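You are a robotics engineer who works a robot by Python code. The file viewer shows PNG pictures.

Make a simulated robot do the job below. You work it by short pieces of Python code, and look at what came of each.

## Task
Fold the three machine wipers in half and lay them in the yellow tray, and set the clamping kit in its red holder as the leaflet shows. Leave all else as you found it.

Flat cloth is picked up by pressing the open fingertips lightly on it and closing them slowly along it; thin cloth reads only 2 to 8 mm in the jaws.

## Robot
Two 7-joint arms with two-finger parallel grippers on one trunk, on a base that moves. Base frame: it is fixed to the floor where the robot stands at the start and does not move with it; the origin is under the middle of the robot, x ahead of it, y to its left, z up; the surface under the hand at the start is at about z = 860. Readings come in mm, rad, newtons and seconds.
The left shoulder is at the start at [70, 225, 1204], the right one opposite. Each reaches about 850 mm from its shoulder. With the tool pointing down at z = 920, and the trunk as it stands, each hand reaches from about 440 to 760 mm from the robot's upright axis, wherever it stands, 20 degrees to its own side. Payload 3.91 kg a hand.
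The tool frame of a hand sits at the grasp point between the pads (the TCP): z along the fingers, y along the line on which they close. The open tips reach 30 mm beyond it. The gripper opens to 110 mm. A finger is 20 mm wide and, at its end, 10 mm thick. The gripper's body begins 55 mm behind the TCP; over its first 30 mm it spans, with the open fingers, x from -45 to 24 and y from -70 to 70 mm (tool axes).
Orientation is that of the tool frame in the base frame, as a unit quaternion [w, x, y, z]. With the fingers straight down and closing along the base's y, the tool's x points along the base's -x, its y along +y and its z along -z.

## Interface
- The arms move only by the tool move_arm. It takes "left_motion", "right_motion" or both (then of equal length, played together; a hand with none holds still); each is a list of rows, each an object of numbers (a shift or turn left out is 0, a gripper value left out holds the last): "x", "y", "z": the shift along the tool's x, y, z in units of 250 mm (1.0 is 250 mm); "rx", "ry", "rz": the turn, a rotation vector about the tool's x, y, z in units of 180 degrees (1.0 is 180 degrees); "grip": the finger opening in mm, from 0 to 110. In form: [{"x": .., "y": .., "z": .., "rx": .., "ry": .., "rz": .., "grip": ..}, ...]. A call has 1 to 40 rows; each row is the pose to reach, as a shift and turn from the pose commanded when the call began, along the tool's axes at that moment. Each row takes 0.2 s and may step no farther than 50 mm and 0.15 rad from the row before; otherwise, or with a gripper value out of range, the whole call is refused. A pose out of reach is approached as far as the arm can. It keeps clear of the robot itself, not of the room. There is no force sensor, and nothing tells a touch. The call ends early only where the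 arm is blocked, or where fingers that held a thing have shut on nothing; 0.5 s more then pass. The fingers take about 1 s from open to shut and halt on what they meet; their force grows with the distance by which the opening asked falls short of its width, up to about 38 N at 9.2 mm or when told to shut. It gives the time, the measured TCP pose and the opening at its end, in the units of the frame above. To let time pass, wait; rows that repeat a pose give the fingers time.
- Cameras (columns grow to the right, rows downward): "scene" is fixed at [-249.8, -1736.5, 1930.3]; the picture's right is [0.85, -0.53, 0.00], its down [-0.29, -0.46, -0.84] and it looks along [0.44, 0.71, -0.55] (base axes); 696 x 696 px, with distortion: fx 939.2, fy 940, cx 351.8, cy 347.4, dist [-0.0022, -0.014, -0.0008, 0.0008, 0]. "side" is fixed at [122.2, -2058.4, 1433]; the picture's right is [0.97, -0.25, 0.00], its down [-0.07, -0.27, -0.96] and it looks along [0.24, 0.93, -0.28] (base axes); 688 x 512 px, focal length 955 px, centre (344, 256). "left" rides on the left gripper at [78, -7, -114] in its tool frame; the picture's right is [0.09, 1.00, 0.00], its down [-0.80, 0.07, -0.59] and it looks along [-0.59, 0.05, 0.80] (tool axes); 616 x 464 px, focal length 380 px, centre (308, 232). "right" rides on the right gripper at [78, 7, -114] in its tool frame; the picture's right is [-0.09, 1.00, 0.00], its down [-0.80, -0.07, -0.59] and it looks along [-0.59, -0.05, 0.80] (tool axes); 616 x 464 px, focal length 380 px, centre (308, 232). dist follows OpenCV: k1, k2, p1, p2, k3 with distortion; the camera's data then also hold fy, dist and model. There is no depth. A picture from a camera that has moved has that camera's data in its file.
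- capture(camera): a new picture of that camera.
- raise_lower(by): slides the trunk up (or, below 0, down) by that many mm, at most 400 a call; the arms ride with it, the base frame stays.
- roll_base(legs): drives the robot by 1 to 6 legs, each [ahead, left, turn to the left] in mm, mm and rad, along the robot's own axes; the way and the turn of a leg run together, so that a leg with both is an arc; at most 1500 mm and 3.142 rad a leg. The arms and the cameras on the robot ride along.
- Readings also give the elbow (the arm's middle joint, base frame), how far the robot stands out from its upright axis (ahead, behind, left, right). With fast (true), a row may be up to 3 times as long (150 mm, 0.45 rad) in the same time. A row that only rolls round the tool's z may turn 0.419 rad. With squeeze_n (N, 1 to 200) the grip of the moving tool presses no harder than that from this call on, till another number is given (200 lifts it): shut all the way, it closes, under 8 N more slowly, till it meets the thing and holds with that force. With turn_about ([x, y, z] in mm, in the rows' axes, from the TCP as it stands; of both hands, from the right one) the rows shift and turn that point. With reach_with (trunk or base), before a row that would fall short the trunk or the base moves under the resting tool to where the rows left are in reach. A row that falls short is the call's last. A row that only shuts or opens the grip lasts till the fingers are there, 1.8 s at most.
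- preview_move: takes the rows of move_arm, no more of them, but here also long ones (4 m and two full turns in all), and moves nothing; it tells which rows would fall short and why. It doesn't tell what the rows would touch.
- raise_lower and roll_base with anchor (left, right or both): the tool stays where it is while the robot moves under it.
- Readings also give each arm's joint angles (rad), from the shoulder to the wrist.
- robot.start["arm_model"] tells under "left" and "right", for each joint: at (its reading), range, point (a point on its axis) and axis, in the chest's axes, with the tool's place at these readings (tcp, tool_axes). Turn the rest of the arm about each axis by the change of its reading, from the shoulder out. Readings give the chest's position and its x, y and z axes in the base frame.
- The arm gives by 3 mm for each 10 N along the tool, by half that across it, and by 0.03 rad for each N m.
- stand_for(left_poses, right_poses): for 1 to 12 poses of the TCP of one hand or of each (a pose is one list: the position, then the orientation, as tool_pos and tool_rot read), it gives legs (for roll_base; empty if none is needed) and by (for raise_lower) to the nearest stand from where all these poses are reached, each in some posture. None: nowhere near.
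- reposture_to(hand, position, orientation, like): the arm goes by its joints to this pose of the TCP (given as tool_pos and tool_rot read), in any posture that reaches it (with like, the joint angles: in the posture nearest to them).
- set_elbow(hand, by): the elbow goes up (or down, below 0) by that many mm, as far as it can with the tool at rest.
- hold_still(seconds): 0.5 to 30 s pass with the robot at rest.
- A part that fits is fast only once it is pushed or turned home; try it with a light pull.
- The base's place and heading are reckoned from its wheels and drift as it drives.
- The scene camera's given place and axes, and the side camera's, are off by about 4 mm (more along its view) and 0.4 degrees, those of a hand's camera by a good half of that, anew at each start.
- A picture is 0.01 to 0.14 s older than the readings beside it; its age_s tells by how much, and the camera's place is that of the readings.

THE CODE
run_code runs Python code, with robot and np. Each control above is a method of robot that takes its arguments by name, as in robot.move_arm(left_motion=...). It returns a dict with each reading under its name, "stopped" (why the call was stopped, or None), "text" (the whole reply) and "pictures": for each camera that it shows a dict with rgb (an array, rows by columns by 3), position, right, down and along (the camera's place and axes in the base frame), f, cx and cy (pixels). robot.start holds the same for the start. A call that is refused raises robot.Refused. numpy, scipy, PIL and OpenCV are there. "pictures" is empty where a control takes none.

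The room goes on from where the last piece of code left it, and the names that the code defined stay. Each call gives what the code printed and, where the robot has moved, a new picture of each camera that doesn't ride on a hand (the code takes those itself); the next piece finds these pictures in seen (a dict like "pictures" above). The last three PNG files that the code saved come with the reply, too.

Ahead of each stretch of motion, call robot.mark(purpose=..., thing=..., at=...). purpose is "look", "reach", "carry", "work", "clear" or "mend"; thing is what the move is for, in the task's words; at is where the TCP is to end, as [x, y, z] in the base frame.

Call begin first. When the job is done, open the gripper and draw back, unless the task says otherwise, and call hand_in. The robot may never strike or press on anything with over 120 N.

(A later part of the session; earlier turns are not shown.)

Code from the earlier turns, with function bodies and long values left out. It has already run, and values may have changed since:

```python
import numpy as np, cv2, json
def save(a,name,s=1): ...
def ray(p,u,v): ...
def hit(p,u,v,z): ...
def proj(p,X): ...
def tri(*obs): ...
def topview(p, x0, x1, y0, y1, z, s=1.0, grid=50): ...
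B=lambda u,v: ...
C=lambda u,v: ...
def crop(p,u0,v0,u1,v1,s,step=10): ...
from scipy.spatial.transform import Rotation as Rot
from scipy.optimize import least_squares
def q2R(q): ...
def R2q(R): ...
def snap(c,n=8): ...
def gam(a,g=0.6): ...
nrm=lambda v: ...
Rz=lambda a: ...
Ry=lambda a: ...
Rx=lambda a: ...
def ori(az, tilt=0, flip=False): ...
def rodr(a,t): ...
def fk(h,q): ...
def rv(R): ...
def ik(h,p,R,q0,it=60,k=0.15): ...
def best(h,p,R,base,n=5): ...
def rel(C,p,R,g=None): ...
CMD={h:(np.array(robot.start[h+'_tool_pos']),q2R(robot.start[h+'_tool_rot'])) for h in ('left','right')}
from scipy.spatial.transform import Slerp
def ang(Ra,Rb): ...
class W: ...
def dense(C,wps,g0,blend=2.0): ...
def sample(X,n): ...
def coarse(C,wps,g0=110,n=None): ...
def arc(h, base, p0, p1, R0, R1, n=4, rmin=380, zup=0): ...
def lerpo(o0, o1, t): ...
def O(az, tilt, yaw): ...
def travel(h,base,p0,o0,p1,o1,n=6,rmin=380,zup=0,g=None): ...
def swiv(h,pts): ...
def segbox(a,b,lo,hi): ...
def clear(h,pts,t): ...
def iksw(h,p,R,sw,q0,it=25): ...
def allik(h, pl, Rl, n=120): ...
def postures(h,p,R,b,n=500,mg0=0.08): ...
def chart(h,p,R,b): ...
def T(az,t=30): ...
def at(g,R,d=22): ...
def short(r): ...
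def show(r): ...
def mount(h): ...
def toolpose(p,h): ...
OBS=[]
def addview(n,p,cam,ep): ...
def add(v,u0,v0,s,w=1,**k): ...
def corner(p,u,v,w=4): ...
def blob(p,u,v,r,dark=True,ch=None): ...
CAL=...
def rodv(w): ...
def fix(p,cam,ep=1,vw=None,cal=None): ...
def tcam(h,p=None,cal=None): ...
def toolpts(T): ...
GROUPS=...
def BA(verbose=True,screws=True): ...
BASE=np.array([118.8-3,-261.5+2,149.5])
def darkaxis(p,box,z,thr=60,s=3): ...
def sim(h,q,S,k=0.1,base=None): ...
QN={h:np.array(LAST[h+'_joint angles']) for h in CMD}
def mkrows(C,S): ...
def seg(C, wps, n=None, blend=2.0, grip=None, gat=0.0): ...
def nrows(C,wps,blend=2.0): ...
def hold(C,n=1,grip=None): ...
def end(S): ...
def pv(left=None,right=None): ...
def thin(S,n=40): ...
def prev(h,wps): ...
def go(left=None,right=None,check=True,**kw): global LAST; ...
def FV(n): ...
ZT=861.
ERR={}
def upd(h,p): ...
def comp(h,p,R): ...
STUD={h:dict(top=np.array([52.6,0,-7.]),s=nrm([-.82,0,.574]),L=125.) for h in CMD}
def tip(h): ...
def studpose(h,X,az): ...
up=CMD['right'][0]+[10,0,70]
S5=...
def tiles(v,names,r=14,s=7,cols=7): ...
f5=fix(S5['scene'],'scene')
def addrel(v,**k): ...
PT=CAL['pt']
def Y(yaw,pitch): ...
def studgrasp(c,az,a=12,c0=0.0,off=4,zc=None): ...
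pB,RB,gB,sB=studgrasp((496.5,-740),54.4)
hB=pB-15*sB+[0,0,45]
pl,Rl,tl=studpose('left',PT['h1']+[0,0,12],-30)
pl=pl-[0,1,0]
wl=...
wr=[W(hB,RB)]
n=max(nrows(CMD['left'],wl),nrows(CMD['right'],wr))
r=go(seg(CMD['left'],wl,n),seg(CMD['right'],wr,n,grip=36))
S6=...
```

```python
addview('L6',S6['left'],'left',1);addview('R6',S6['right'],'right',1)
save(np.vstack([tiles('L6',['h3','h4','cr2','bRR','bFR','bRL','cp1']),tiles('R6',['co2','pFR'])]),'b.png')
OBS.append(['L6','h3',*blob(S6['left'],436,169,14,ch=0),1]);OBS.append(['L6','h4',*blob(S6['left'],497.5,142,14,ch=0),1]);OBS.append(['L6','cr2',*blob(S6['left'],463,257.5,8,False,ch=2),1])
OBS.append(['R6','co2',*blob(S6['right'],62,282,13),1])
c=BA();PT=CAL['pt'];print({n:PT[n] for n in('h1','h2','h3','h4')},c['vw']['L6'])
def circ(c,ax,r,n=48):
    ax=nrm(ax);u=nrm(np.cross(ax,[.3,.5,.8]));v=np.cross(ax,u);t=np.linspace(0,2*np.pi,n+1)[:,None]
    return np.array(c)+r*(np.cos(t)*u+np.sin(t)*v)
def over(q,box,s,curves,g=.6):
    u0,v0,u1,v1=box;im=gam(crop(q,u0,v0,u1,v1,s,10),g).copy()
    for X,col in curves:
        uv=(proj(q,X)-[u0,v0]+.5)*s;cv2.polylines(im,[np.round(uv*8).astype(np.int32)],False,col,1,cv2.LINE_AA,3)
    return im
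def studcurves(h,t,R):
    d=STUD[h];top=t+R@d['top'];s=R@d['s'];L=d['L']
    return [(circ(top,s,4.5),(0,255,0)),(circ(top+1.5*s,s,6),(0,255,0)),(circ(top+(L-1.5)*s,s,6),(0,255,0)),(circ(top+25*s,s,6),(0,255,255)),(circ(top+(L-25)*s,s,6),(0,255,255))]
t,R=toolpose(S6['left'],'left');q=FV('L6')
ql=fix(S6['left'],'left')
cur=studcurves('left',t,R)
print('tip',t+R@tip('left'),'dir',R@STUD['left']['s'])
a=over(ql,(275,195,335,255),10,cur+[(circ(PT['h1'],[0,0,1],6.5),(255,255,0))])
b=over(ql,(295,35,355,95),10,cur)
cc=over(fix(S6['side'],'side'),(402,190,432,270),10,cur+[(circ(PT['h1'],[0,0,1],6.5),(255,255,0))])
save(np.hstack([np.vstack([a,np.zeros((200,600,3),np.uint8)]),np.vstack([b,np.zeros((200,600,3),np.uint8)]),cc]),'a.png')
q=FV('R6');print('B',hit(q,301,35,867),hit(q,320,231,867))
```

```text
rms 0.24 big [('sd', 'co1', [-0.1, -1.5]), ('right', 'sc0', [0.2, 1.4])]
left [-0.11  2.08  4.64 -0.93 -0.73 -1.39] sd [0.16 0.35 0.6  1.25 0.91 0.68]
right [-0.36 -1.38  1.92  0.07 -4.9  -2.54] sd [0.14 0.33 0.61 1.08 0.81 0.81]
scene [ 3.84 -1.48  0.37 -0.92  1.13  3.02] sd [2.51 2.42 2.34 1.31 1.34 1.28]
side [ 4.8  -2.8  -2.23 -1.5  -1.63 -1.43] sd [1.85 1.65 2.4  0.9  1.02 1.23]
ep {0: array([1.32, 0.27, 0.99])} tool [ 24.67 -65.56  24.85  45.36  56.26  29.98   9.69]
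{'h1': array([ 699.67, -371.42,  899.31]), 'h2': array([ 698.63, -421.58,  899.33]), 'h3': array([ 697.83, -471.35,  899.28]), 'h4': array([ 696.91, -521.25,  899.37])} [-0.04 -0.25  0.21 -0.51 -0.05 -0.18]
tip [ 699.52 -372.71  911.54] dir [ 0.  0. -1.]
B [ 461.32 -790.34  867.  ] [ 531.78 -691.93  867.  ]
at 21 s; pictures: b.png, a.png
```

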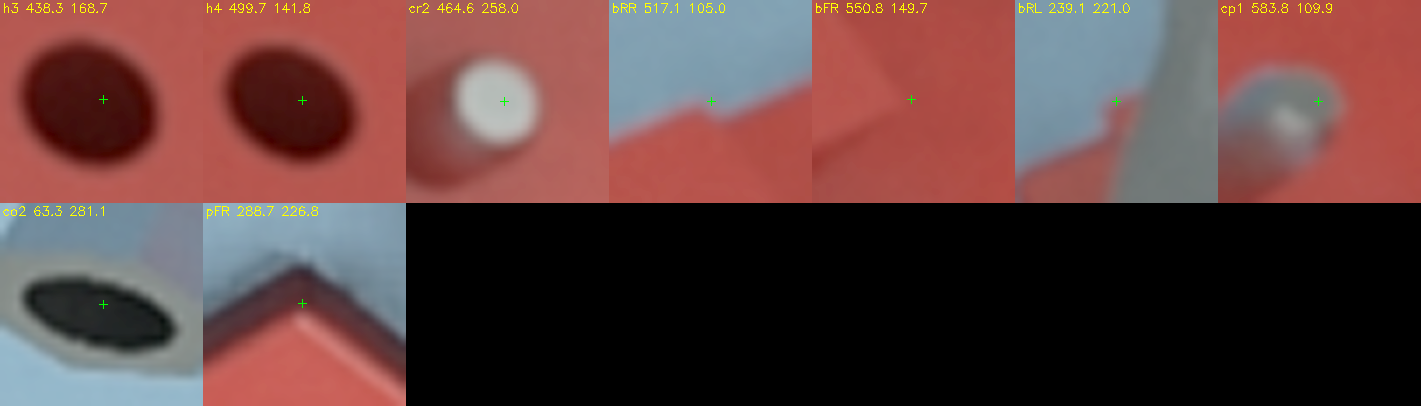

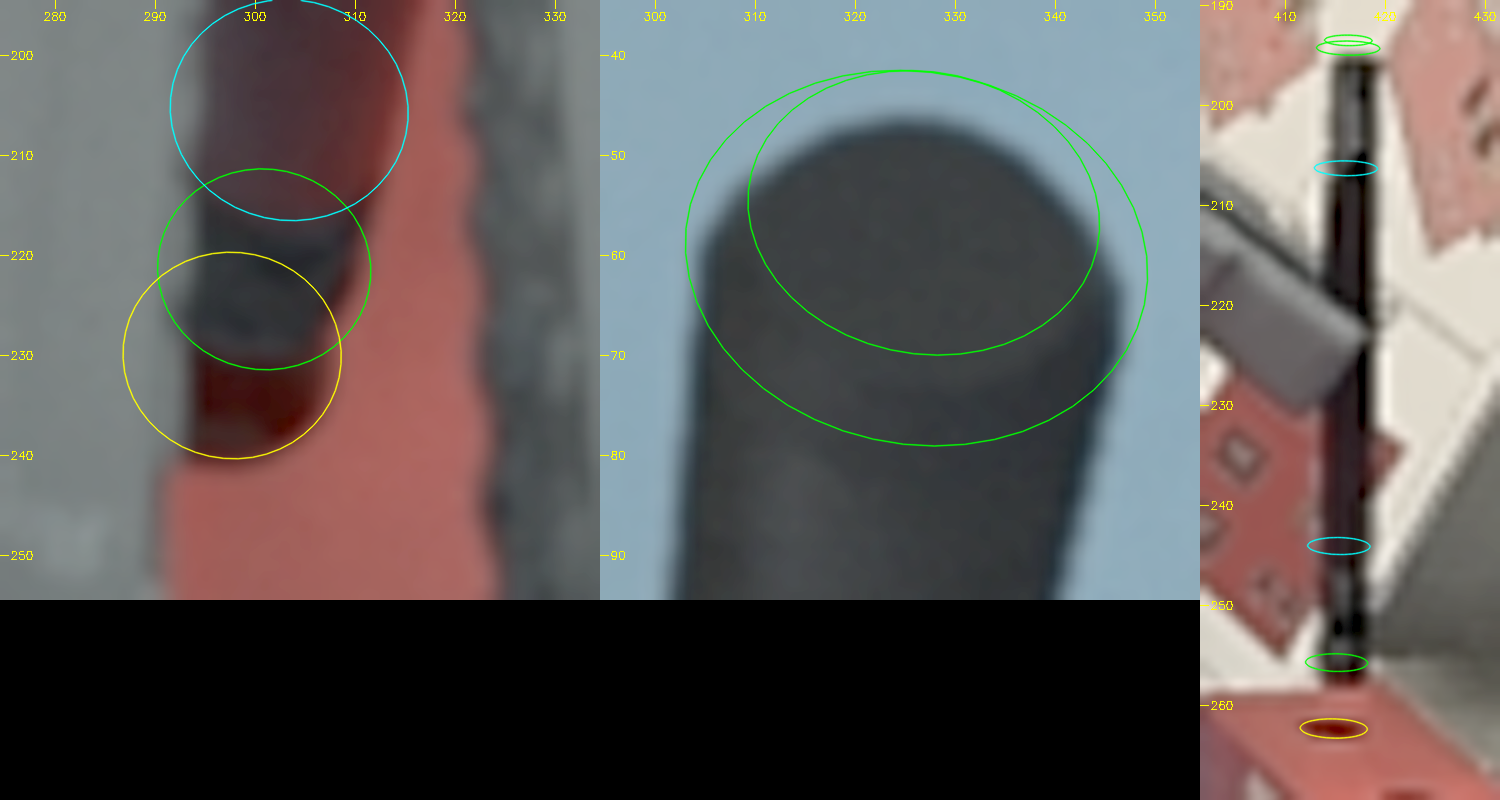

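```python
print('cloth z',np.mean([PT[n][2] for n in GROUPS[5]]),'plate',PT['pFR'][2])
def edgept(q,u,v,du,dv,w=4):
    # strongest edge along a short line through (u,v)
    from scipy.ndimage import map_coordinates,gaussian_filter1d
    t=np.arange(-w,w+.01,.1);n=nrm([du,dv]);g=0
    for k in(-1,0,1):
        g=g+np.stack([map_coordinates(q['rgbf'][...,c],[v+t*n[1]+k*.7*n[0],u+t*n[0]-k*.7*n[1]],order=3,mode='nearest',prefilter=False) for c in range(3)])
    d=np.linalg.norm(gaussian_filter1d(g,3,axis=1,order=1,mode='nearest'),axis=0);i=d.argmax()
    return u+t[i]*n[0],v+t[i]*n[1]
def raydist(q,u,v,a,s):
    o,d=ray(q,u,v);n=nrm(np.cross(d,s));return (a-o)@n
qs=fix(S6['side'],'side');E=[]
for v in(75,90,105,118):
    c_=np.interp(v,[60,221],[326,300.5]);w_=np.interp(v,[60,221],[21.5,10])
    E+=[(ql,*edgept(ql,c_-w_,v,1,0),-1),(ql,*edgept(ql,c_+w_,v,1,0),1)]
for v in(205,214,221):
    c_=np.interp(v,[60,221],[326,300.5]);w_=np.interp(v,[60,221],[21.5,10]);E+=[(ql,*edgept(ql,c_+w_,v,1,0,3),1)]
for v in(198,203,208,213,238,243,248,253):
    c_=np.interp(v,[200,254],[416.9,415.7]);E+=[(qs,*edgept(qs,c_-3,v,1,0,1.5),-1),(qs,*edgept(qs,c_+3,v,1,0,1.5),1)]
def fitstud(E,ends,top,s,L0,r0=5.7):
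    def res(x):
        a=x[:3];s_=nrm([x[3],x[4],-1]);r,L=x[5:7];o=[]
        for q,u,v,sg in E:
            dd=raydist(q,u,v,a,s_);o.append((abs(dd)-r)/(0.12 if q['f']<500 else 0.4))
        for q,u,v,k,rr in ends:
            C_=proj(q,circ(a+s_*(k if k>=0 else L+k+1e-9),s_,rr if rr else r,200));o.append(np.linalg.norm(C_-[u,v],axis=1).min()/0.4)
        return np.r_[o,(r-r0)/.3,(L-L0)/1.]
    x=least_squares(res,np.r_[top,s[0],s[1],r0,L0]).x;return x,res(x)
ends=[(ql,*edgept(ql,325.5,46,0,1),0,4.4),(ql,*edgept(ql,300,229.7,0,1,2),-1.3,0)]
x,rs=fitstud(E,ends,t+R@STUD['left']['top']-[0,0,3],[0,0,-1],125);print(x,rs.round(1))
s_=nrm([x[3],x[4],-1]);tp=x[:3]+s_*x[6];print('tip',tp,'hole',PT['h1'],'dir mrad',s_*1000)
print('side ends z',[(lambda o,d:(o+d*(tp[1]-o[1])/d[1]))(*ray(qs,*e)) for e in(edgept(qs,416.9,195,0,1,2),edgept(qs,415.7,258,0,1,2))])
print('tool',R.T@(x[:3]-t),R.T@s_)
```

```text
cloth z 861.5159745779301 plate 866.5958371119405
[ 699.99 -373.71 1033.77    0.01    0.      5.65  125.94] [ 0.7  1.2  0.8  0.7  1.3  0.4  0.8  0.6  0.1  0.8 -0.4 -2.9 -3.  -2.5 -1.5 -1.3 -1.7 -0.7 -1.3 -1.7  2.3 -2.  -0.2 -0.9 -3.2 -1.7 -2.4  0.4  0.7 -0.2  0.9]
tip [ 701.01 -373.47  907.84] hole [ 699.67 -371.42  899.31] dir mrad [   8.15    1.84 -999.97]
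side ends z [array([ 700.03, -373.47, 1034.24]), array([ 700.57, -373.47,  907.94])]
tool [51.07  0.16 -4.35] [-0.82 -0.    0.58]
at 21 s; pictures: none, as the robot has not moved
```

```python
ZT=860.3
STUD['left']=dict(top=R.T@(x[:3]-t),s=R.T@s_,L=125.5)
p0,R0=CMD['left'];d=np.array([-1.1,1.9,0])
SL=seg(CMD['left'],[W(p0+d+[0,0,-3],R0,v=.06),W(p0+d+[0,0,-15],R0,v=.06)],blend=1)
pB,RB,gB,sB=studgrasp((496.5,-741.1),54.4,c0=-0.3);p,R_=comp('right',pB,RB)
SR=seg(CMD['right'],[W(p+[0,0,12],R_,v=.5),W(p,R_,v=.15)],len(SL))
robot.mark(purpose='carry',thing='long stud into the first hole',at=end(SL)[0].round().tolist())
r=go(SL+hold(end(SL),2),SR+hold(end(SR))+hold(end(SR),1,0))
S7={c:snap(c,4) for c in('left','right','side')}
for h in CMD: upd(h,S7[h]);print(ERR[h][0],1000*rv(ERR[h][1]))
t,R=toolpose(S7['left'],'left');cur=studcurves('left',t,R)+[(circ(PT['h1'],[0,0,1],6.5),(255,255,0))];print(t+R@tip('left'))
save(np.hstack([over(fix(S7['left'],'left'),(270,30,360,260),4,cur),over(fix(S7['side'],'side'),(402,185,432,277),10,cur),gam(crop(S7['right'],250,0,380,230,4))]),'a.png')
```

```text
rows 9 t 23.6 stopped None chest [118.6, -259.6, 1353.6]
  left [676.6, -359.4, 975.4] err [-0.49 -0.8   0.66] rot err mrad [ 1.2 -7.4  0.5] open 10.6 q [0.73, 0.31, -1.35, 1.52, 0.01, -0.77, -2.13] elbow [382.0, 41.0, 1139.0]
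  right [490.1, -748.6, 891.3] err [-0.2  -0.43  0.13] rot err mrad [ 1.4 -2.7  0.7] open 10.6 q [0.68, 1.46, -1.29, 1.52, -0.83, 0.11, 0.65] elbow [220.0, -777.9, 1318.0]
{"left joints allow a turn about the tool's z of": [2.443, -2.094], "right joints allow a turn about the tool's z of": [2.269, -3.665]}
[-0.61 -0.05 -0.18] [ 1.79 -4.74  1.04]
[-0.04  0.21  1.  ] [ 2.37 -0.77 -0.87]
[ 699.51 -371.47  893.47]
at 24 s; pictures: scene, side, a.png
```

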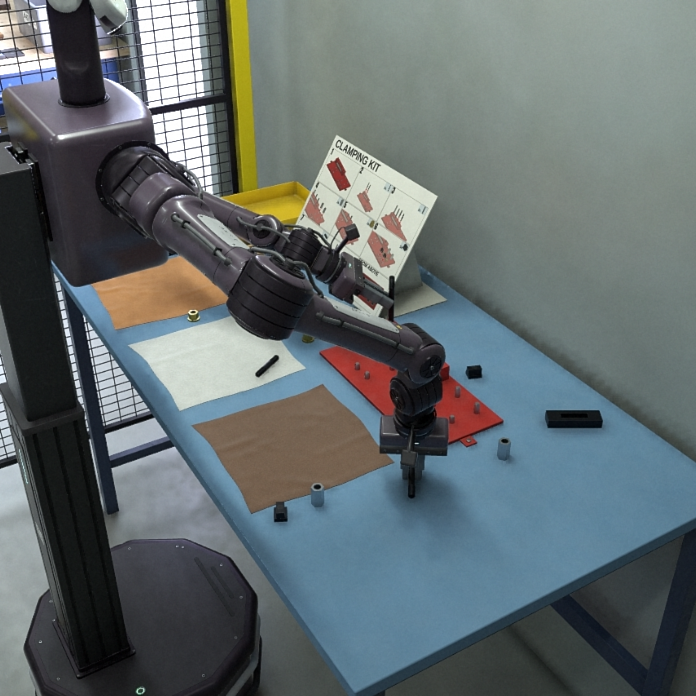

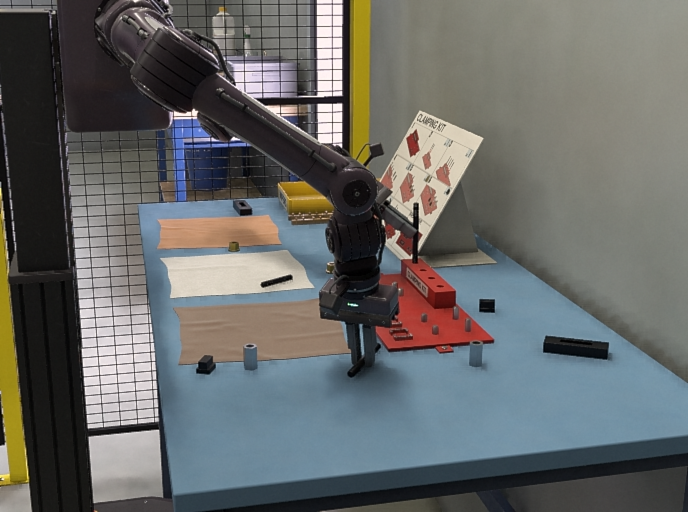

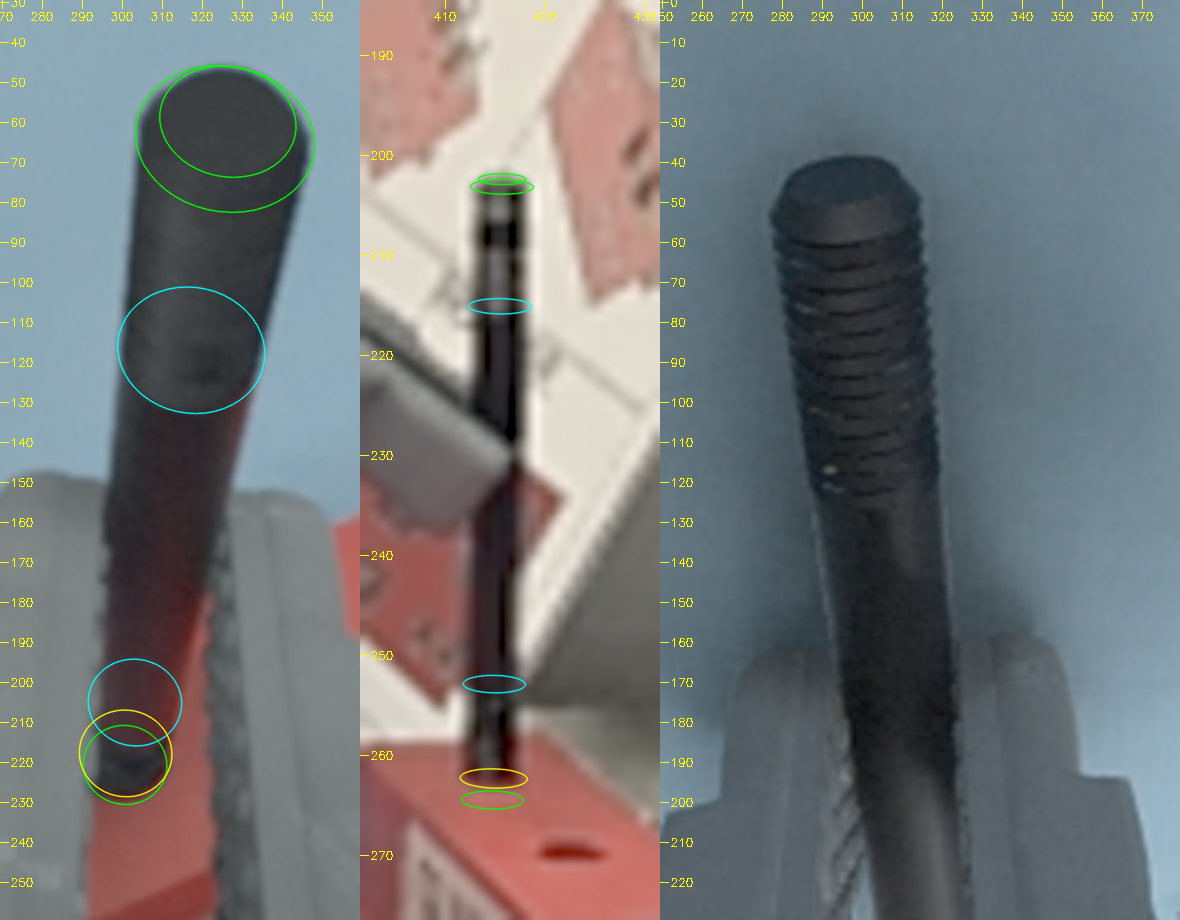

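```python
q=fix(S7['right'],'right');t,R=toolpose(S7['right'],'right')
a=hit(q,297.6,44.6,866.2);b=hit(q,309,170,866.2);print(R.T@(a-t),R.T@(b-t),R.T@nrm(b-a))
STUD['right']=dict(top=R.T@(a-t),s=nrm((R.T@nrm(b-a))*[1,0,1]),L=125.5);print(tip('right'))
def swing(h,p0,o0,p1,o1,n=6,rmin=300,zup=0):
    ps=arc(h,BASE,p0,p1,None,None,n,rmin,zup)+[np.array(p1,float)]
    return [W(p,Y(o0[0]+(o1[0]-o0[0])*(i+1)/n,o0[1]+(o1[1]-o0[1])*(i+1)/n)) for i,p in enumerate(ps)]
p0,R0=CMD['left']
SL=seg(CMD['left'],[W(p0+[0,0,-19],R0,v=.15)],blend=1);SL+=hold(end(SL),1,34)
p2,R2,g2,s2=studgrasp((636,-229.5),249.2,off=12,c0=-.3);h2=p2-15*s2+[0,0,45]
pb=end(SL)[0]+Rz(-30)@[-45,0,18]
wl=[W(pb,R0,v=.6)]+swing('left',pb,(150,-55),h2,(249.2,12),zup=35)
SL2=seg(end(SL),wl)
pr,Rr,tr=studpose('right',PT['h2']+[0,0,11],12);print(pr,tr)
up=CMD['right'][0]+[0,0,70]
wr=[W(up,CMD['right'][1],v=.6)]+swing('right',up,(54.4,12),pr+[-35,-12,25],(192,-tr),zup=25)+[W(pr,Rr,v=.4)]
SR=seg(CMD['right'],wr)
print(len(SL),len(SL2),len(SR),pv(SL+SL2),pv(None,SR))
```

```text
[55.67  0.62 14.63] [ 8.23 -0.07 24.8 ] [-0.98 -0.01  0.21]
[-67.04   0.62  40.93]
[ 673.09 -426.38  984.47] 77.90193179049487
5 19 28 OK right hand would fall short: row 21 (row 21: joint 3 at its end (1 is at the shoulder); short by 13.0 mm and 0.105 rad; another posture of the arm reaches the last pose; with reach_with the robot looks for a place from which the rows are in reach)
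at 24 s; pictures: scene, side
```

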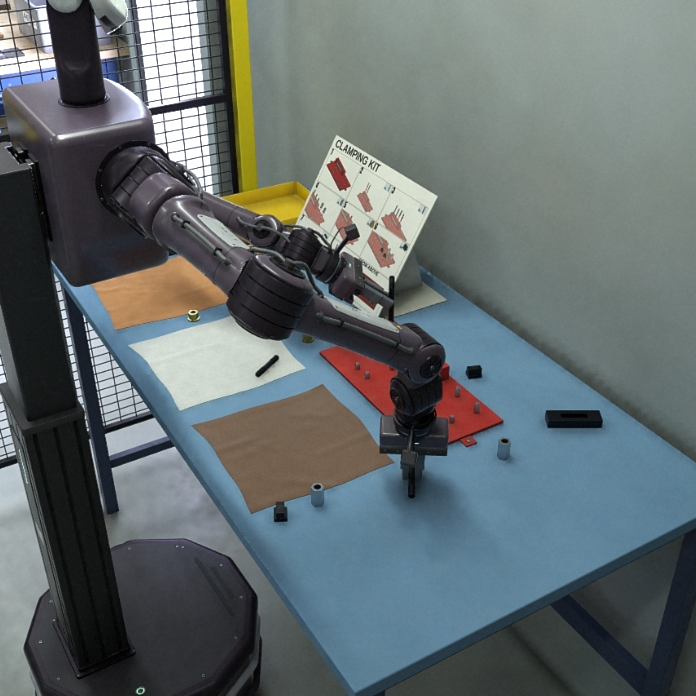

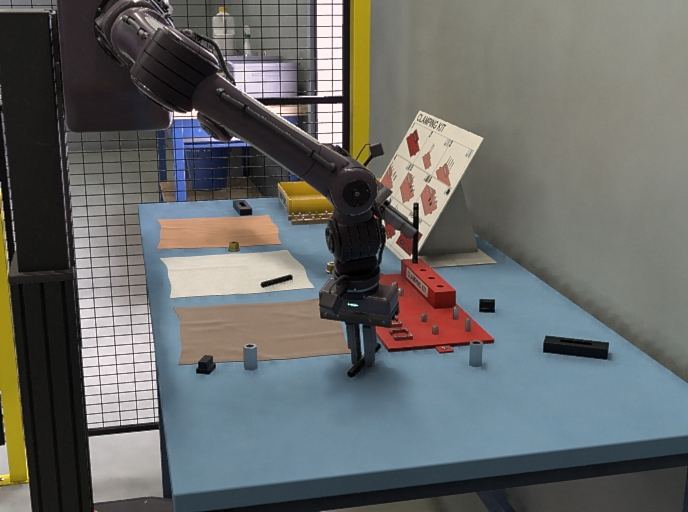

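```python
STUD['right']['top'][1]=0.
def variants():
    for az in(12,22,30):
        for zup in(25,10):
            pr,Rr,tr=studpose('right',PT['h2']+[0,0,11],az)
            wr=[W(up,CMD['right'][1],v=.6)]+swing('right',up,(54.4,12),pr+Rz(az)@[-25,0,20],(180+az,-tr),zup=zup)+[W(pr,Rr,v=.4)]
            SR=seg(CMD['right'],wr);Lh=SL+SL2;Rh=hold(CMD['right'],len(SL))+SR;Lh=Lh+hold(end(Lh),len(Rh)-len(Lh))
            yield az,zup,Lh,Rh,pv(Lh,Rh)
for az,zup,Lh,Rh,t_ in variants(): print(az,zup,len(Rh),t_[:150])
for i,(q,e,sw) in enumerate(sim('right',QN['right'],Rh)):
    if i%2: print(i+1,q,round(e),round(sw),Rh[i][0]+Rh[i][1]@tip('right'))
```

```text
12 25 33 right hand would fall short: row 26 (row 26: joint 3 at its end (1 is at the shoulder); short by 3.0 mm and 0.017 rad; another posture of the arm reac
12 10 33 right hand would fall short: row 26 (row 26: joint 3 at its end (1 is at the shoulder); short by 4.0 mm and 0.035 rad; another posture of the arm reac
22 25 33 OK
22 10 33 OK
30 25 34 OK
30 10 34 OK
2 [ 0.67  1.45 -1.28  1.51 -0.84  0.11  0.65] 0 114 [ 533.37 -687.92  865.02]
4 [ 0.67  1.45 -1.28  1.51 -0.84  0.11  0.65] 0 114 [ 533.37 -687.92  865.02]
6 [ 0.67  1.46 -1.27  1.52 -0.85  0.11  0.65] 0 113 [ 533.37 -687.92  871.34]
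8 [ 0.71  1.55 -1.21  1.62 -0.95  0.12  0.68] 0 110 [ 533.35 -687.21  917.04]
10 [ 0.78  1.5  -1.16  1.67 -1.13  0.    0.59] 0 103 [ 532.04 -665.86  932.56]
12 [ 0.88  1.37 -1.17  1.69 -1.31 -0.18  0.49] 0 96 [ 529.27 -638.63  929.45]
14 [ 1.02  1.27 -1.29  1.74 -1.41 -0.35  0.42] 0 93 [ 528.64 -616.91  926.71]
16 [ 1.17  1.18 -1.47  1.81 -1.44 -0.49  0.36] 0 93 [ 530.82 -599.65  924.62]
18 [ 1.3   1.11 -1.65  1.89 -1.41 -0.64  0.3 ] 0 96 [ 538.49 -584.9   922.78]
20 [ 1.37  1.05 -1.79  1.96 -1.34 -0.81  0.18] 0 99 [ 550.73 -571.35  921.78]
22 [ 1.36  1.07 -1.85  2.03 -1.09 -1.   -0.13] 0 101 [ 568.76 -555.89  921.1 ]
24 [ 1.42  1.15 -2.08  2.1  -0.37 -1.1  -0.84] 0 109 [ 590.41 -538.07  921.43]
26 [ 1.46  1.12 -2.36  2.08  0.41 -0.96 -1.5 ] 0 121 [ 615.01 -515.01  922.38]
28 [ 1.28  1.11 -2.27  1.99  0.67 -0.67 -1.82] 0 122 [ 640.1  -487.65  924.54]
30 [ 1.13  1.1  -2.13  1.87  0.71 -0.33 -1.92] 0 121 [ 663.83 -454.68  927.75]
32 [ 1.02  1.02 -2.    1.72  0.7  -0.13 -1.94] 0 118 [ 686.96 -428.45  920.97]
34 [ 0.94  0.98 -1.9   1.66  0.67 -0.11 -1.95] 0 114 [ 698.63 -421.58  910.33]
at 24 s; pictures: scene, side
```

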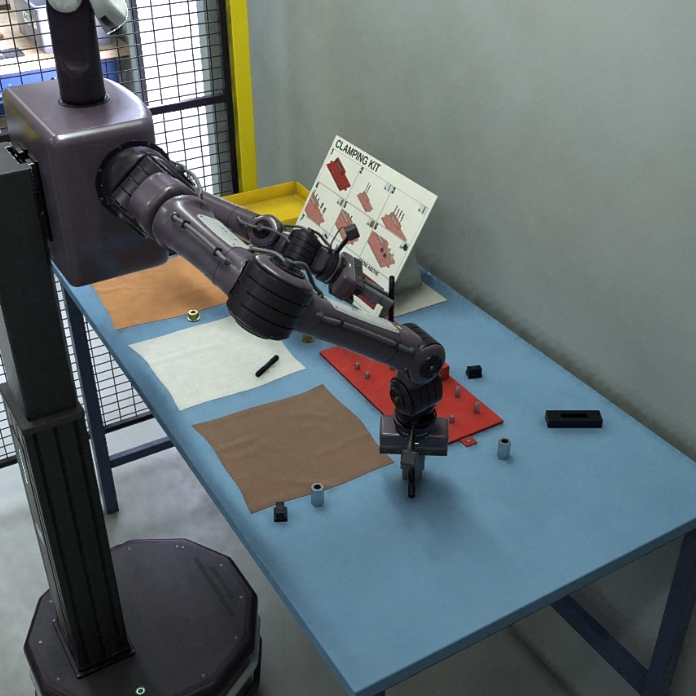

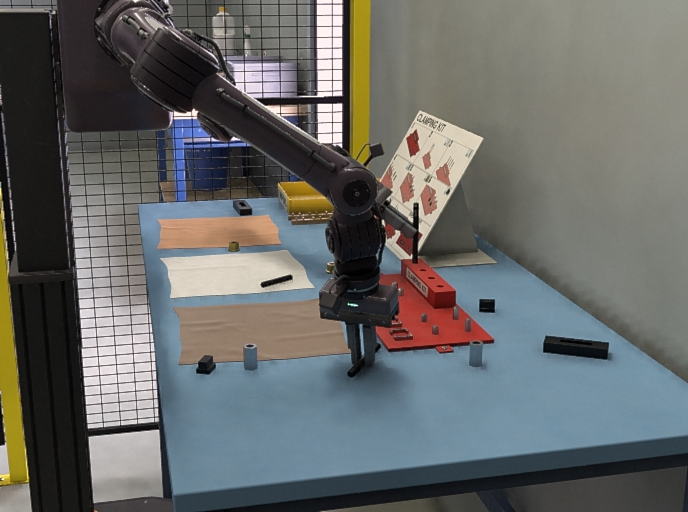

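```python
robot.mark(purpose='carry',thing='long stud into the first hole',at=end(SL)[0].round().tolist())
r=go(SL)
S8={c:snap(c,3) for c in('left','side')};upd('left',S8['left']);print(ERR['left'][0])
qs=fix(S8['side'],'side');e=edgept(qs,415.3,proj(qs,[699.7,-371.4,995])[1],0,1,5);o,d=ray(qs,*e);print('top z',o+d*(-371.4-o[1])/d[1])
save(np.hstack([gam(crop(S8['left'],250,30,380,260,4)),gam(crop(S8['side'],402,185,432,277,10))]),'a.png')
az=22;pr,Rr,tr=studpose('right',PT['h2']+[0,0,11],az)
wr=[W(up,CMD['right'][1],v=.6)]+swing('right',up,(54.4,12),pr+Rz(az)@[-25,0,20],(180+az,-tr),zup=25)+[W(pr,Rr,v=.4)]
robot.mark(purpose='carry',thing='second long stud',at=pr.round().tolist())
r=go(seg(CMD['left'],wl),seg(CMD['right'],wr))
if r:
    S9={c:snap(c,6) for c in('left','right','side','scene')}
    for h in CMD: upd(h,S9[h]);print(ERR[h][0])
    save(gam(crop(S9['left'],0,0,616,330,2,20),.7),'b.png');save(gam(crop(S9['right'],0,0,616,330,2,20),.7),'c.png')
```

```text
rows 5 t 25.1 stopped None chest [118.4, -259.6, 1353.6]
  left [676.5, -359.7, 956.7] err [-0.59 -1.1   0.96] rot err mrad [-1.  -2.1 -1.3] open 33.7 q [0.72, 0.3, -1.37, 1.47, 0.04, -0.73, -2.13] elbow [381.0, 37.0, 1137.0]
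{"left joints allow a turn about the tool's z of": [2.443, -2.094]}
[-0.62 -0.28  0.14]
top z [ 698.48 -371.4   992.71]
rows 28 t 33.6 stopped None chest [120.5, -258.3, 1353.1]
  left [647.7, -200.1, 937.5] err [ 0.22 -0.83  1.08] rot err mrad [-0.6  1.8 -1.8] open 33.7 q [1.28, 0.32, -1.61, 1.13, -1.25, -0.0, 0.41] elbow [463.0, 44.0, 1269.0]
  right [674.3, -431.8, 983.6] err [-0.24 -0.49 -0.87] rot err mrad [ 2.4 -1.5  0.6] open 10.6 q [1.16, 0.88, -2.25, 1.69, 0.9, -0.38, -1.88] elbow [365.0, -703.0, 1261.0]
{"left joints allow a turn about the tool's z of": [4.014, -2.793], "right joints allow a turn about the tool's z of": [5.236, -1.222]}
[ 0.3  -0.49  0.82]
[-0.71 -0.36 -0.55]
at 34 s; pictures: scene, side, a.png, b.png, c.png
```

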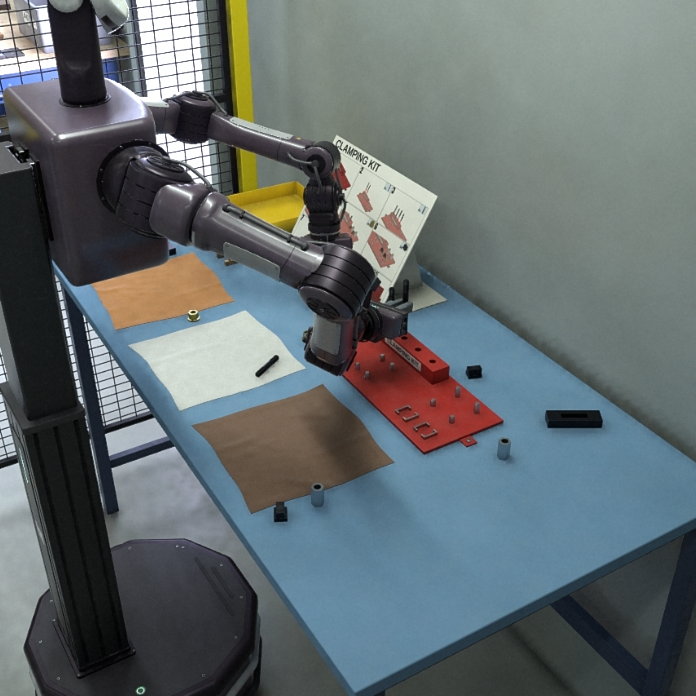

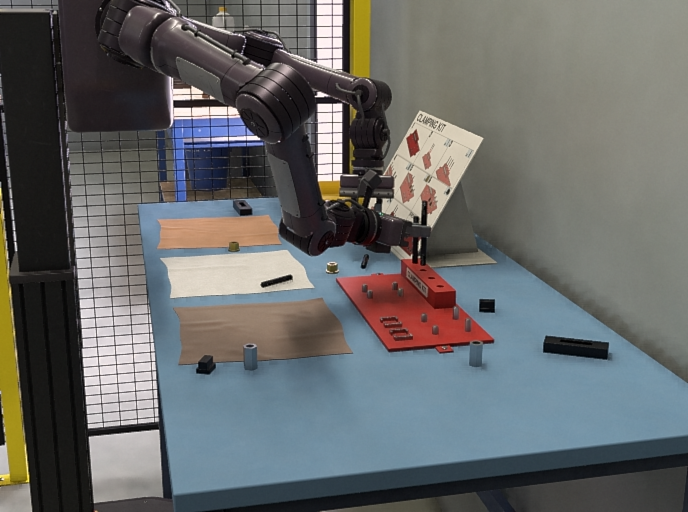

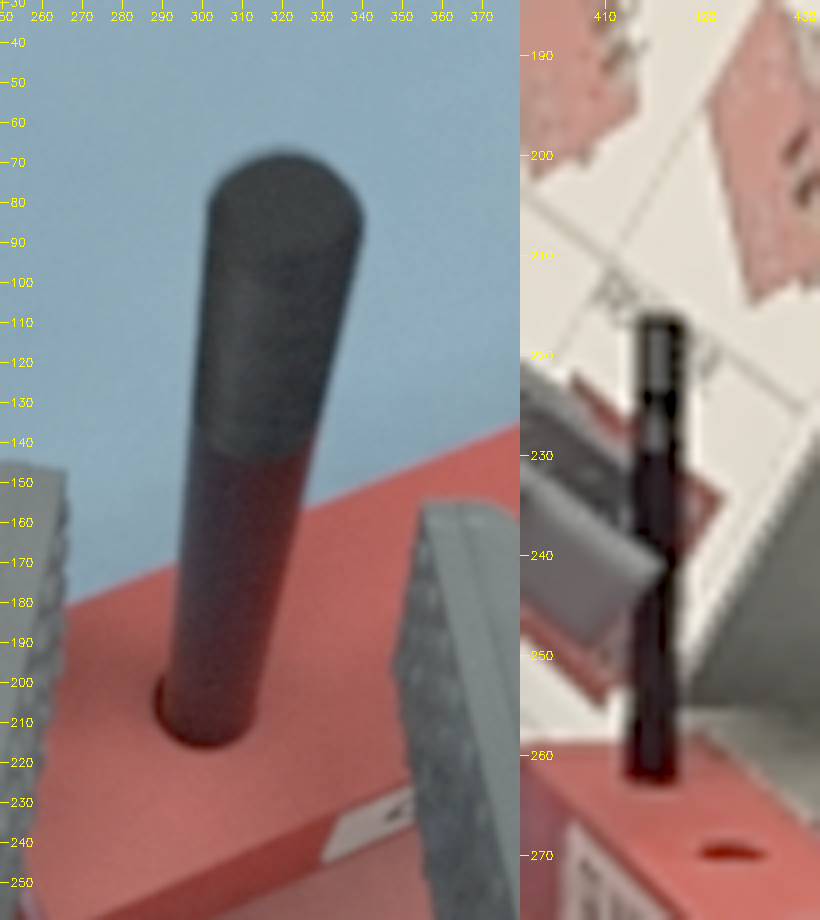

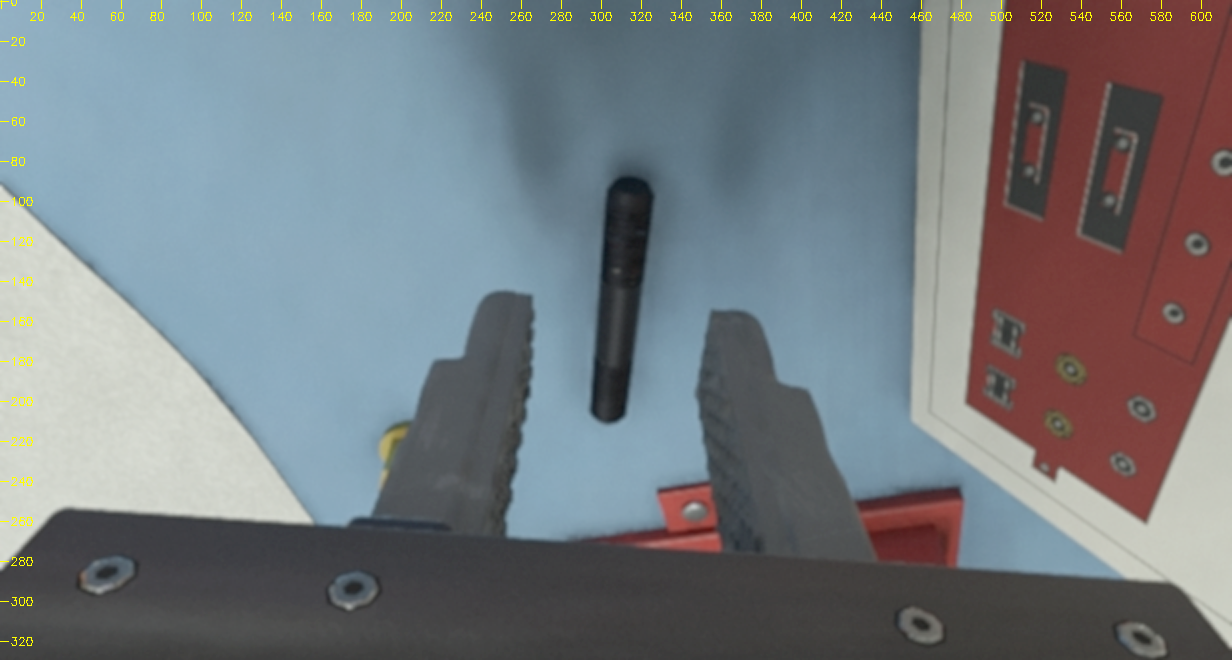

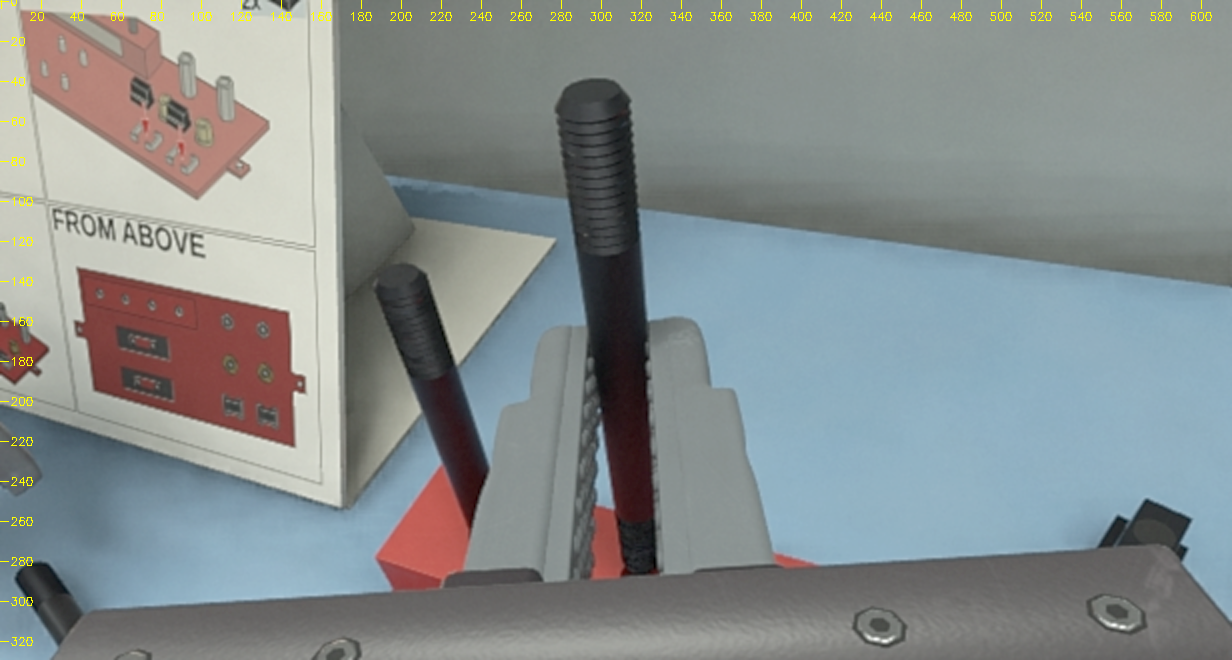

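```python
def siledges(q,top,s,ks,r=5.65,w=3):
    E=[]
    for k in ks:
        c=top+s*k;n=nrm(np.cross(c-q['position'],s))
        for sg in(-1,1):
            a=proj(q,c+sg*r*n);d=proj(q,c+sg*(r+1)*n)-a;E.append((q,*edgept(q,a[0],a[1],d[0],d[1],w),sg))
    return E
def checkstud(h,S,hole,ksh,kss,view=None):
    t,R=toolpose(S[h],h);qh=fix(S[h],h);qs=fix(S['side'],'side');d=STUD[h];top=t+R@d['top'];s=R@d['s'];L=d['L']
    E=siledges(qh,top,s,ksh,w=3)+siledges(qs,top,s,kss,w=1.5)
    C_=proj(qh,circ(top,s,4.4,200));a=C_[C_[:,1].argmin()]
    ends=[(qh,*edgept(qh,a[0],a[1],0,1,4),0,4.4)]
    x,rs=fitstud(E,ends,top,s,L);s_=nrm([x[3],x[4],-1]);tp=x[:3]+s_*x[6]
    print('res',rs.round(1));print('model tip',top+s*L,'fit tip',tp,'lean mrad',1000*s_[:2],'r',x[5],'hole',hole,'tool top',R.T@(x[:3]-t),R.T@s_)
    cur=studcurves(h,t,R)+[(circ(hole,[0,0,1],6.5),(255,255,0))];u,v=proj(qs,hole);u=int(u);v=int(v)
    print('side centre',[np.round(np.mean([e[1] for e in E[len(ksh)*2+2*i:len(ksh)*2+2*i+2]])-proj(qs,top+s*k)[0],2) for i,k in enumerate(kss)])
    save(np.hstack([over(qh,(255,20,365,320),3,cur),over(qs,(u-15,v-80,u+15,v+10),10,cur)]),'a.png')
    return tp,x,t,R
addview('R9',S9['right'],'right',1);addview('L9',S9['left'],'left',1)
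save(np.vstack([tiles('R9',['bFL','leaf']),tiles('L9',['s1','pRL'])]),'b.png')
tp,x,t,R=checkstud('right',S9,PT['h2'],[28,34,40,46],[5,12,20,28,85,95,105,115])
q=fix(S9['left'],'left');a=hit(q,314.7,92.5,866.2);b=hit(q,303.2,205,866.2);print('ss2',a,b,(a+b)/2,np.linalg.norm(a-b),np.degrees(np.arctan2(*(b-a)[1::-1])))
```

```text
Traceback (most recent call last):
  File "code36", line 21, in <module>
    save(np.vstack([tiles('R9',['bFL','leaf']),tiles('L9',['s1','pRL'])]),'b.png')
                                               ~~~~~^^^^^^^^^^^^^^^^^^^
  File "code28", line 7, in tiles
    u,w=proj(q,CAL['pt'][n])
               ~~~~~~~~~^^^
KeyError: 'pRL'
at 34 s; pictures: none, as the robot has not moved
```

```python
save(np.vstack([tiles('R9',['bFL','leaf']),tiles('L9',['s1'])]),'b.png')
tp,x,t,R=checkstud('right',S9,PT['h2'],[28,34,40,46],[5,12,20,28,85,95,105,115])
q=fix(S9['left'],'left');a=hit(q,314.7,92.5,866.2);b=hit(q,303.2,205,866.2);print('ss2',a,b,(a+b)/2,np.linalg.norm(a-b),np.degrees(np.arctan2(*(b-a)[1::-1])))
```

```text
res [ 0.7  0.3  0.2  0.8 -0.3  1.   2.9  1.9 -1.9 -2.5 -1.8 -2.5 -2.3 -2.1 -0.9 -0.7 -0.3 -1.9 -1.6 -0.  -1.1 -1.  -1.6 -2.4  0.1  0.3  0. ]
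model tip [ 697.87 -421.71  909.8 ] fit tip [ 697.4 -422.8  909.7] lean mrad [ -6.31 -10.71] r 5.789459725126129 hole [ 698.63 -421.58  899.33] tool top [55.66 -0.44 15.11] [-0.98  0.01  0.2 ]
side centre [np.float64(0.1), np.float64(0.1), np.float64(0.0), np.float64(0.0), np.float64(0.15), np.float64(-0.2), np.float64(-0.05), np.float64(0.05)]
ss2 [ 650.82 -193.8   866.2 ] [ 624.98 -262.02  866.2 ] [ 637.9  -227.91  866.2 ] 72.95369405943161 -110.75055845724246
at 34 s; pictures: b.png, a.png
```

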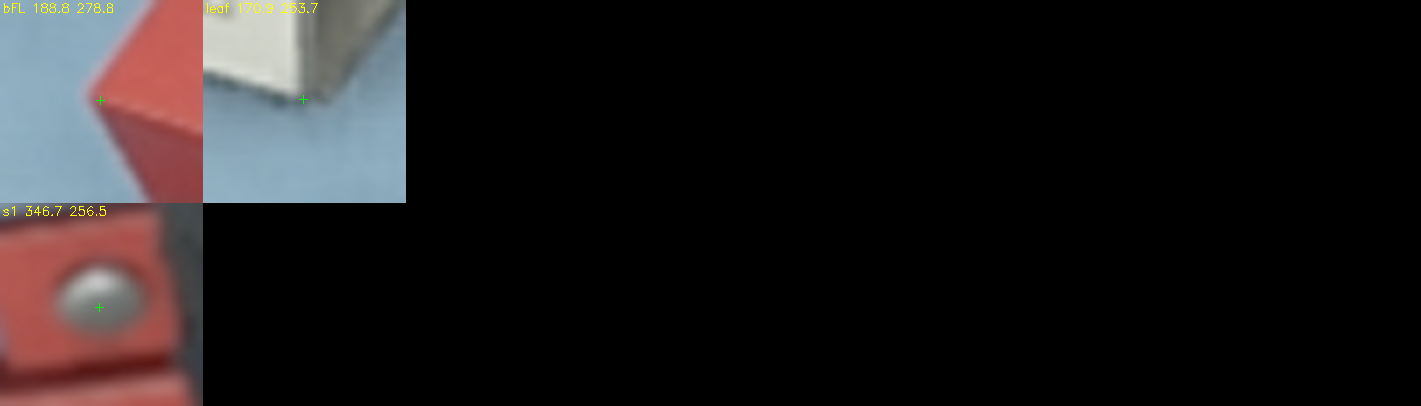

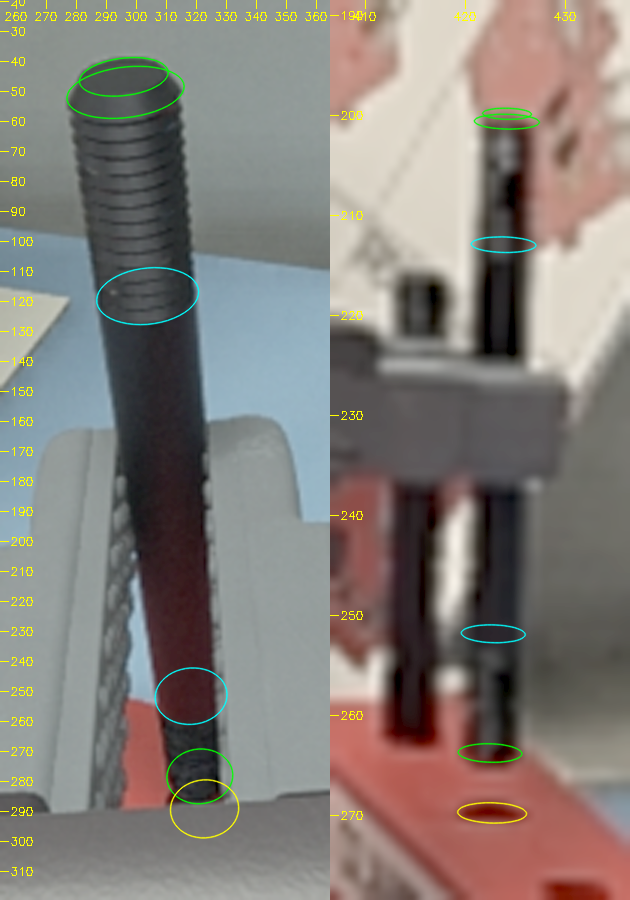

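```python
p0,R0=CMD['right'];d=np.array([0.3,0.7,0])
SR=seg(CMD['right'],[W(p0+d+[0,0,-4],R0,v=.08),W(p0+d+[0,0,-15],R0,v=.08),W(p0+d+[0,0,-39],R0,v=.2)],blend=1)
p2,R2,g2,s2=studgrasp((637.9,-227.9),249.25,off=14,c0=-.3);p,R_=comp('left',p2,R2)
SL=seg(CMD['left'],[W(p+[0,0,12],R_,v=.5),W(p,R_,v=.15)],len(SR)-1)
robot.mark(purpose='carry',thing='second long stud into its hole',at=end(SR)[0].round().tolist())
r=go(SL+hold(end(SL))+hold(end(SL),1,0),SR)
S10={c:snap(c,4) for c in('left','right','side')}
for h in CMD: upd(h,S10[h]);print(ERR[h][0],1000*rv(ERR[h][1]))
t,R=toolpose(S10['right'],'right');cur=studcurves('right',t,R)+[(circ(PT['h2'],[0,0,1],6.5),(255,255,0))];print(t+R@tip('right'))
save(np.hstack([over(fix(S10['right'],'right'),(255,20,365,320),3,cur),over(fix(S10['side'],'side'),(408,190,438,280),10,cur),gam(crop(S10['left'],260,60,370,285,4))]),'a.png')
```

```text
rows 9 t 36.5 stopped None chest [120.5, -258.4, 1353.1]
  left [644.6, -210.4, 891.7] err [ 0.15 -1.08  1.1 ] rot err mrad [-0.7  0.3  2.5] open 10.4 q [1.21, 0.26, -1.64, 1.02, -1.16, -0.02, 0.37] elbow [460.0, 26.0, 1247.0]
  right [674.8, -430.8, 944.6] err [-0.04 -0.19 -0.87] rot err mrad [ 2.4 -1.5  0.6] open 10.6 q [1.02, 0.82, -2.16, 1.55, 0.92, -0.32, -1.87] elbow [363.0, -690.0, 1229.0]
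{"left joints allow a turn about the tool's z of": [4.014, -2.967], "right joints allow a turn about the tool's z of": [6.283, -1.222]}
[ 0.24 -0.8   0.74] [-1.25  1.77  1.7 ]
[-0.38 -0.08 -0.72] [2.41 1.13 1.52]
[ 698.45 -420.75  870.61]
at 37 s; pictures: scene, side, a.png
```

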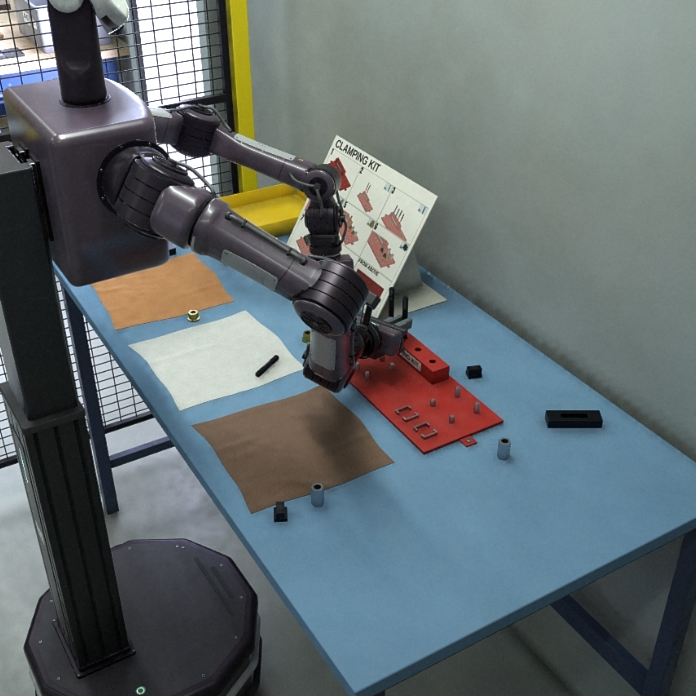

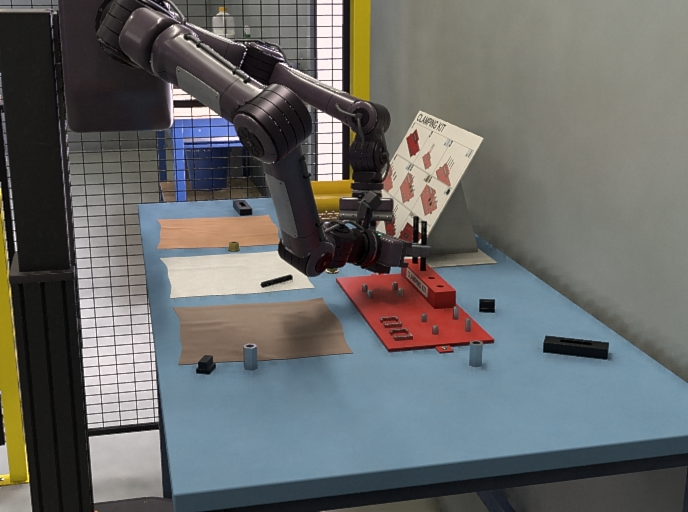

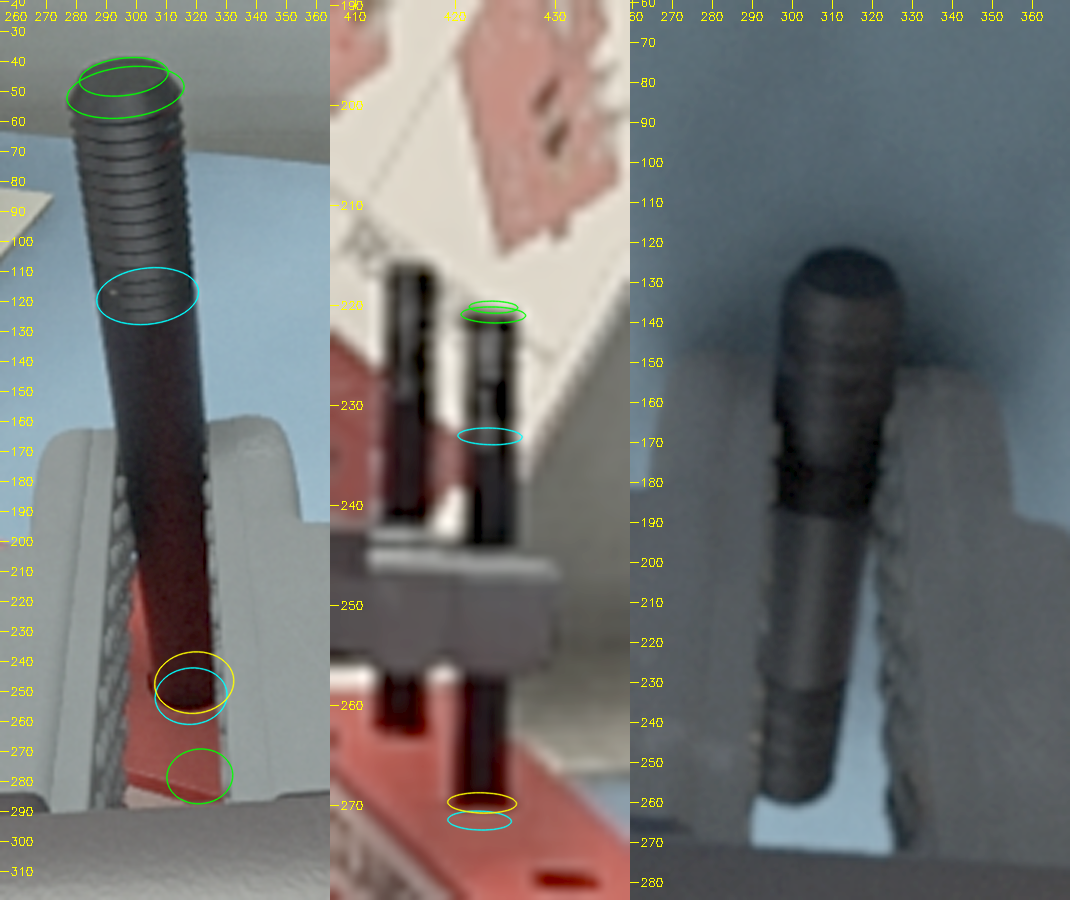

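```python
q=fix(S10['left'],'left');t,R=toolpose(S10['left'],'left')
a=hit(q,313.2,127.5,866.2);b=hit(q,300.5,254,866.2);print(R.T@(a-t),R.T@(b-t),R.T@nrm(b-a))
STUD['left']=dict(top=R.T@(a-t),s=nrm((R.T@nrm(b-a))*[1,0,1]),L=75.5)
for v in('R0','R1'): print(darkaxis(FV(v),(380,490,-355,-270),867.5,110))
p1,R1,g1,s1=studgrasp((435,-318.3),209.7,a=7,off=14,c0=.8,zc=867.5);h1=p1-12*s1+[0,0,45]
p0,R0=CMD['right'];pb=p0+Rz(22)@[-45,0,22]
wr=[W(pb,R0,v=.6)]+swing('right',pb,(202,-78),h1,(209.7,7),zup=25,rmin=0)
SR=hold(CMD['right'],1,30)+seg(CMD['right'],wr)
robot.mark(purpose='reach',thing='short stud on the white wiper',at=p1.round().tolist())
r=go(None,SR)
if r:
    S11={c:snap(c,6) for c in('right','side')}
    upd('right',S11['right']);print(ERR['right'][0])
    save(gam(crop(S11['right'],0,0,616,330,2,20),.8),'c.png')
```

```text
[22.76 -0.35 20.85] [-49.48   0.32  36.3 ] [-0.98  0.01  0.21]
(array([ 435.34, -318.3 ]), np.float64(-150.34316025602712), np.float64(78.51440255142231), np.float64(10.920855493778594))
(array([ 435.88, -318.5 ]), np.float64(-150.26900335270676), np.float64(77.02562803360837), np.float64(10.481359956988237))
rows 16 t 40.8 stopped None chest [120.7, -257.0, 1353.9]
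  right [460.5, -303.5, 937.4] err [ 0.16  0.35 -0.9 ] rot err mrad [-2.5 -0.7  2.3] open 29.5 q [1.45, 0.29, -1.96, 1.8, -1.25, -0.11, -0.59] elbow [474.0, -551.0, 1312.0]
{"right joints allow a turn about the tool's z of": [3.665, -2.618]}
[-0.5   0.46  0.02]
at 41 s; pictures: scene, side, c.png
```

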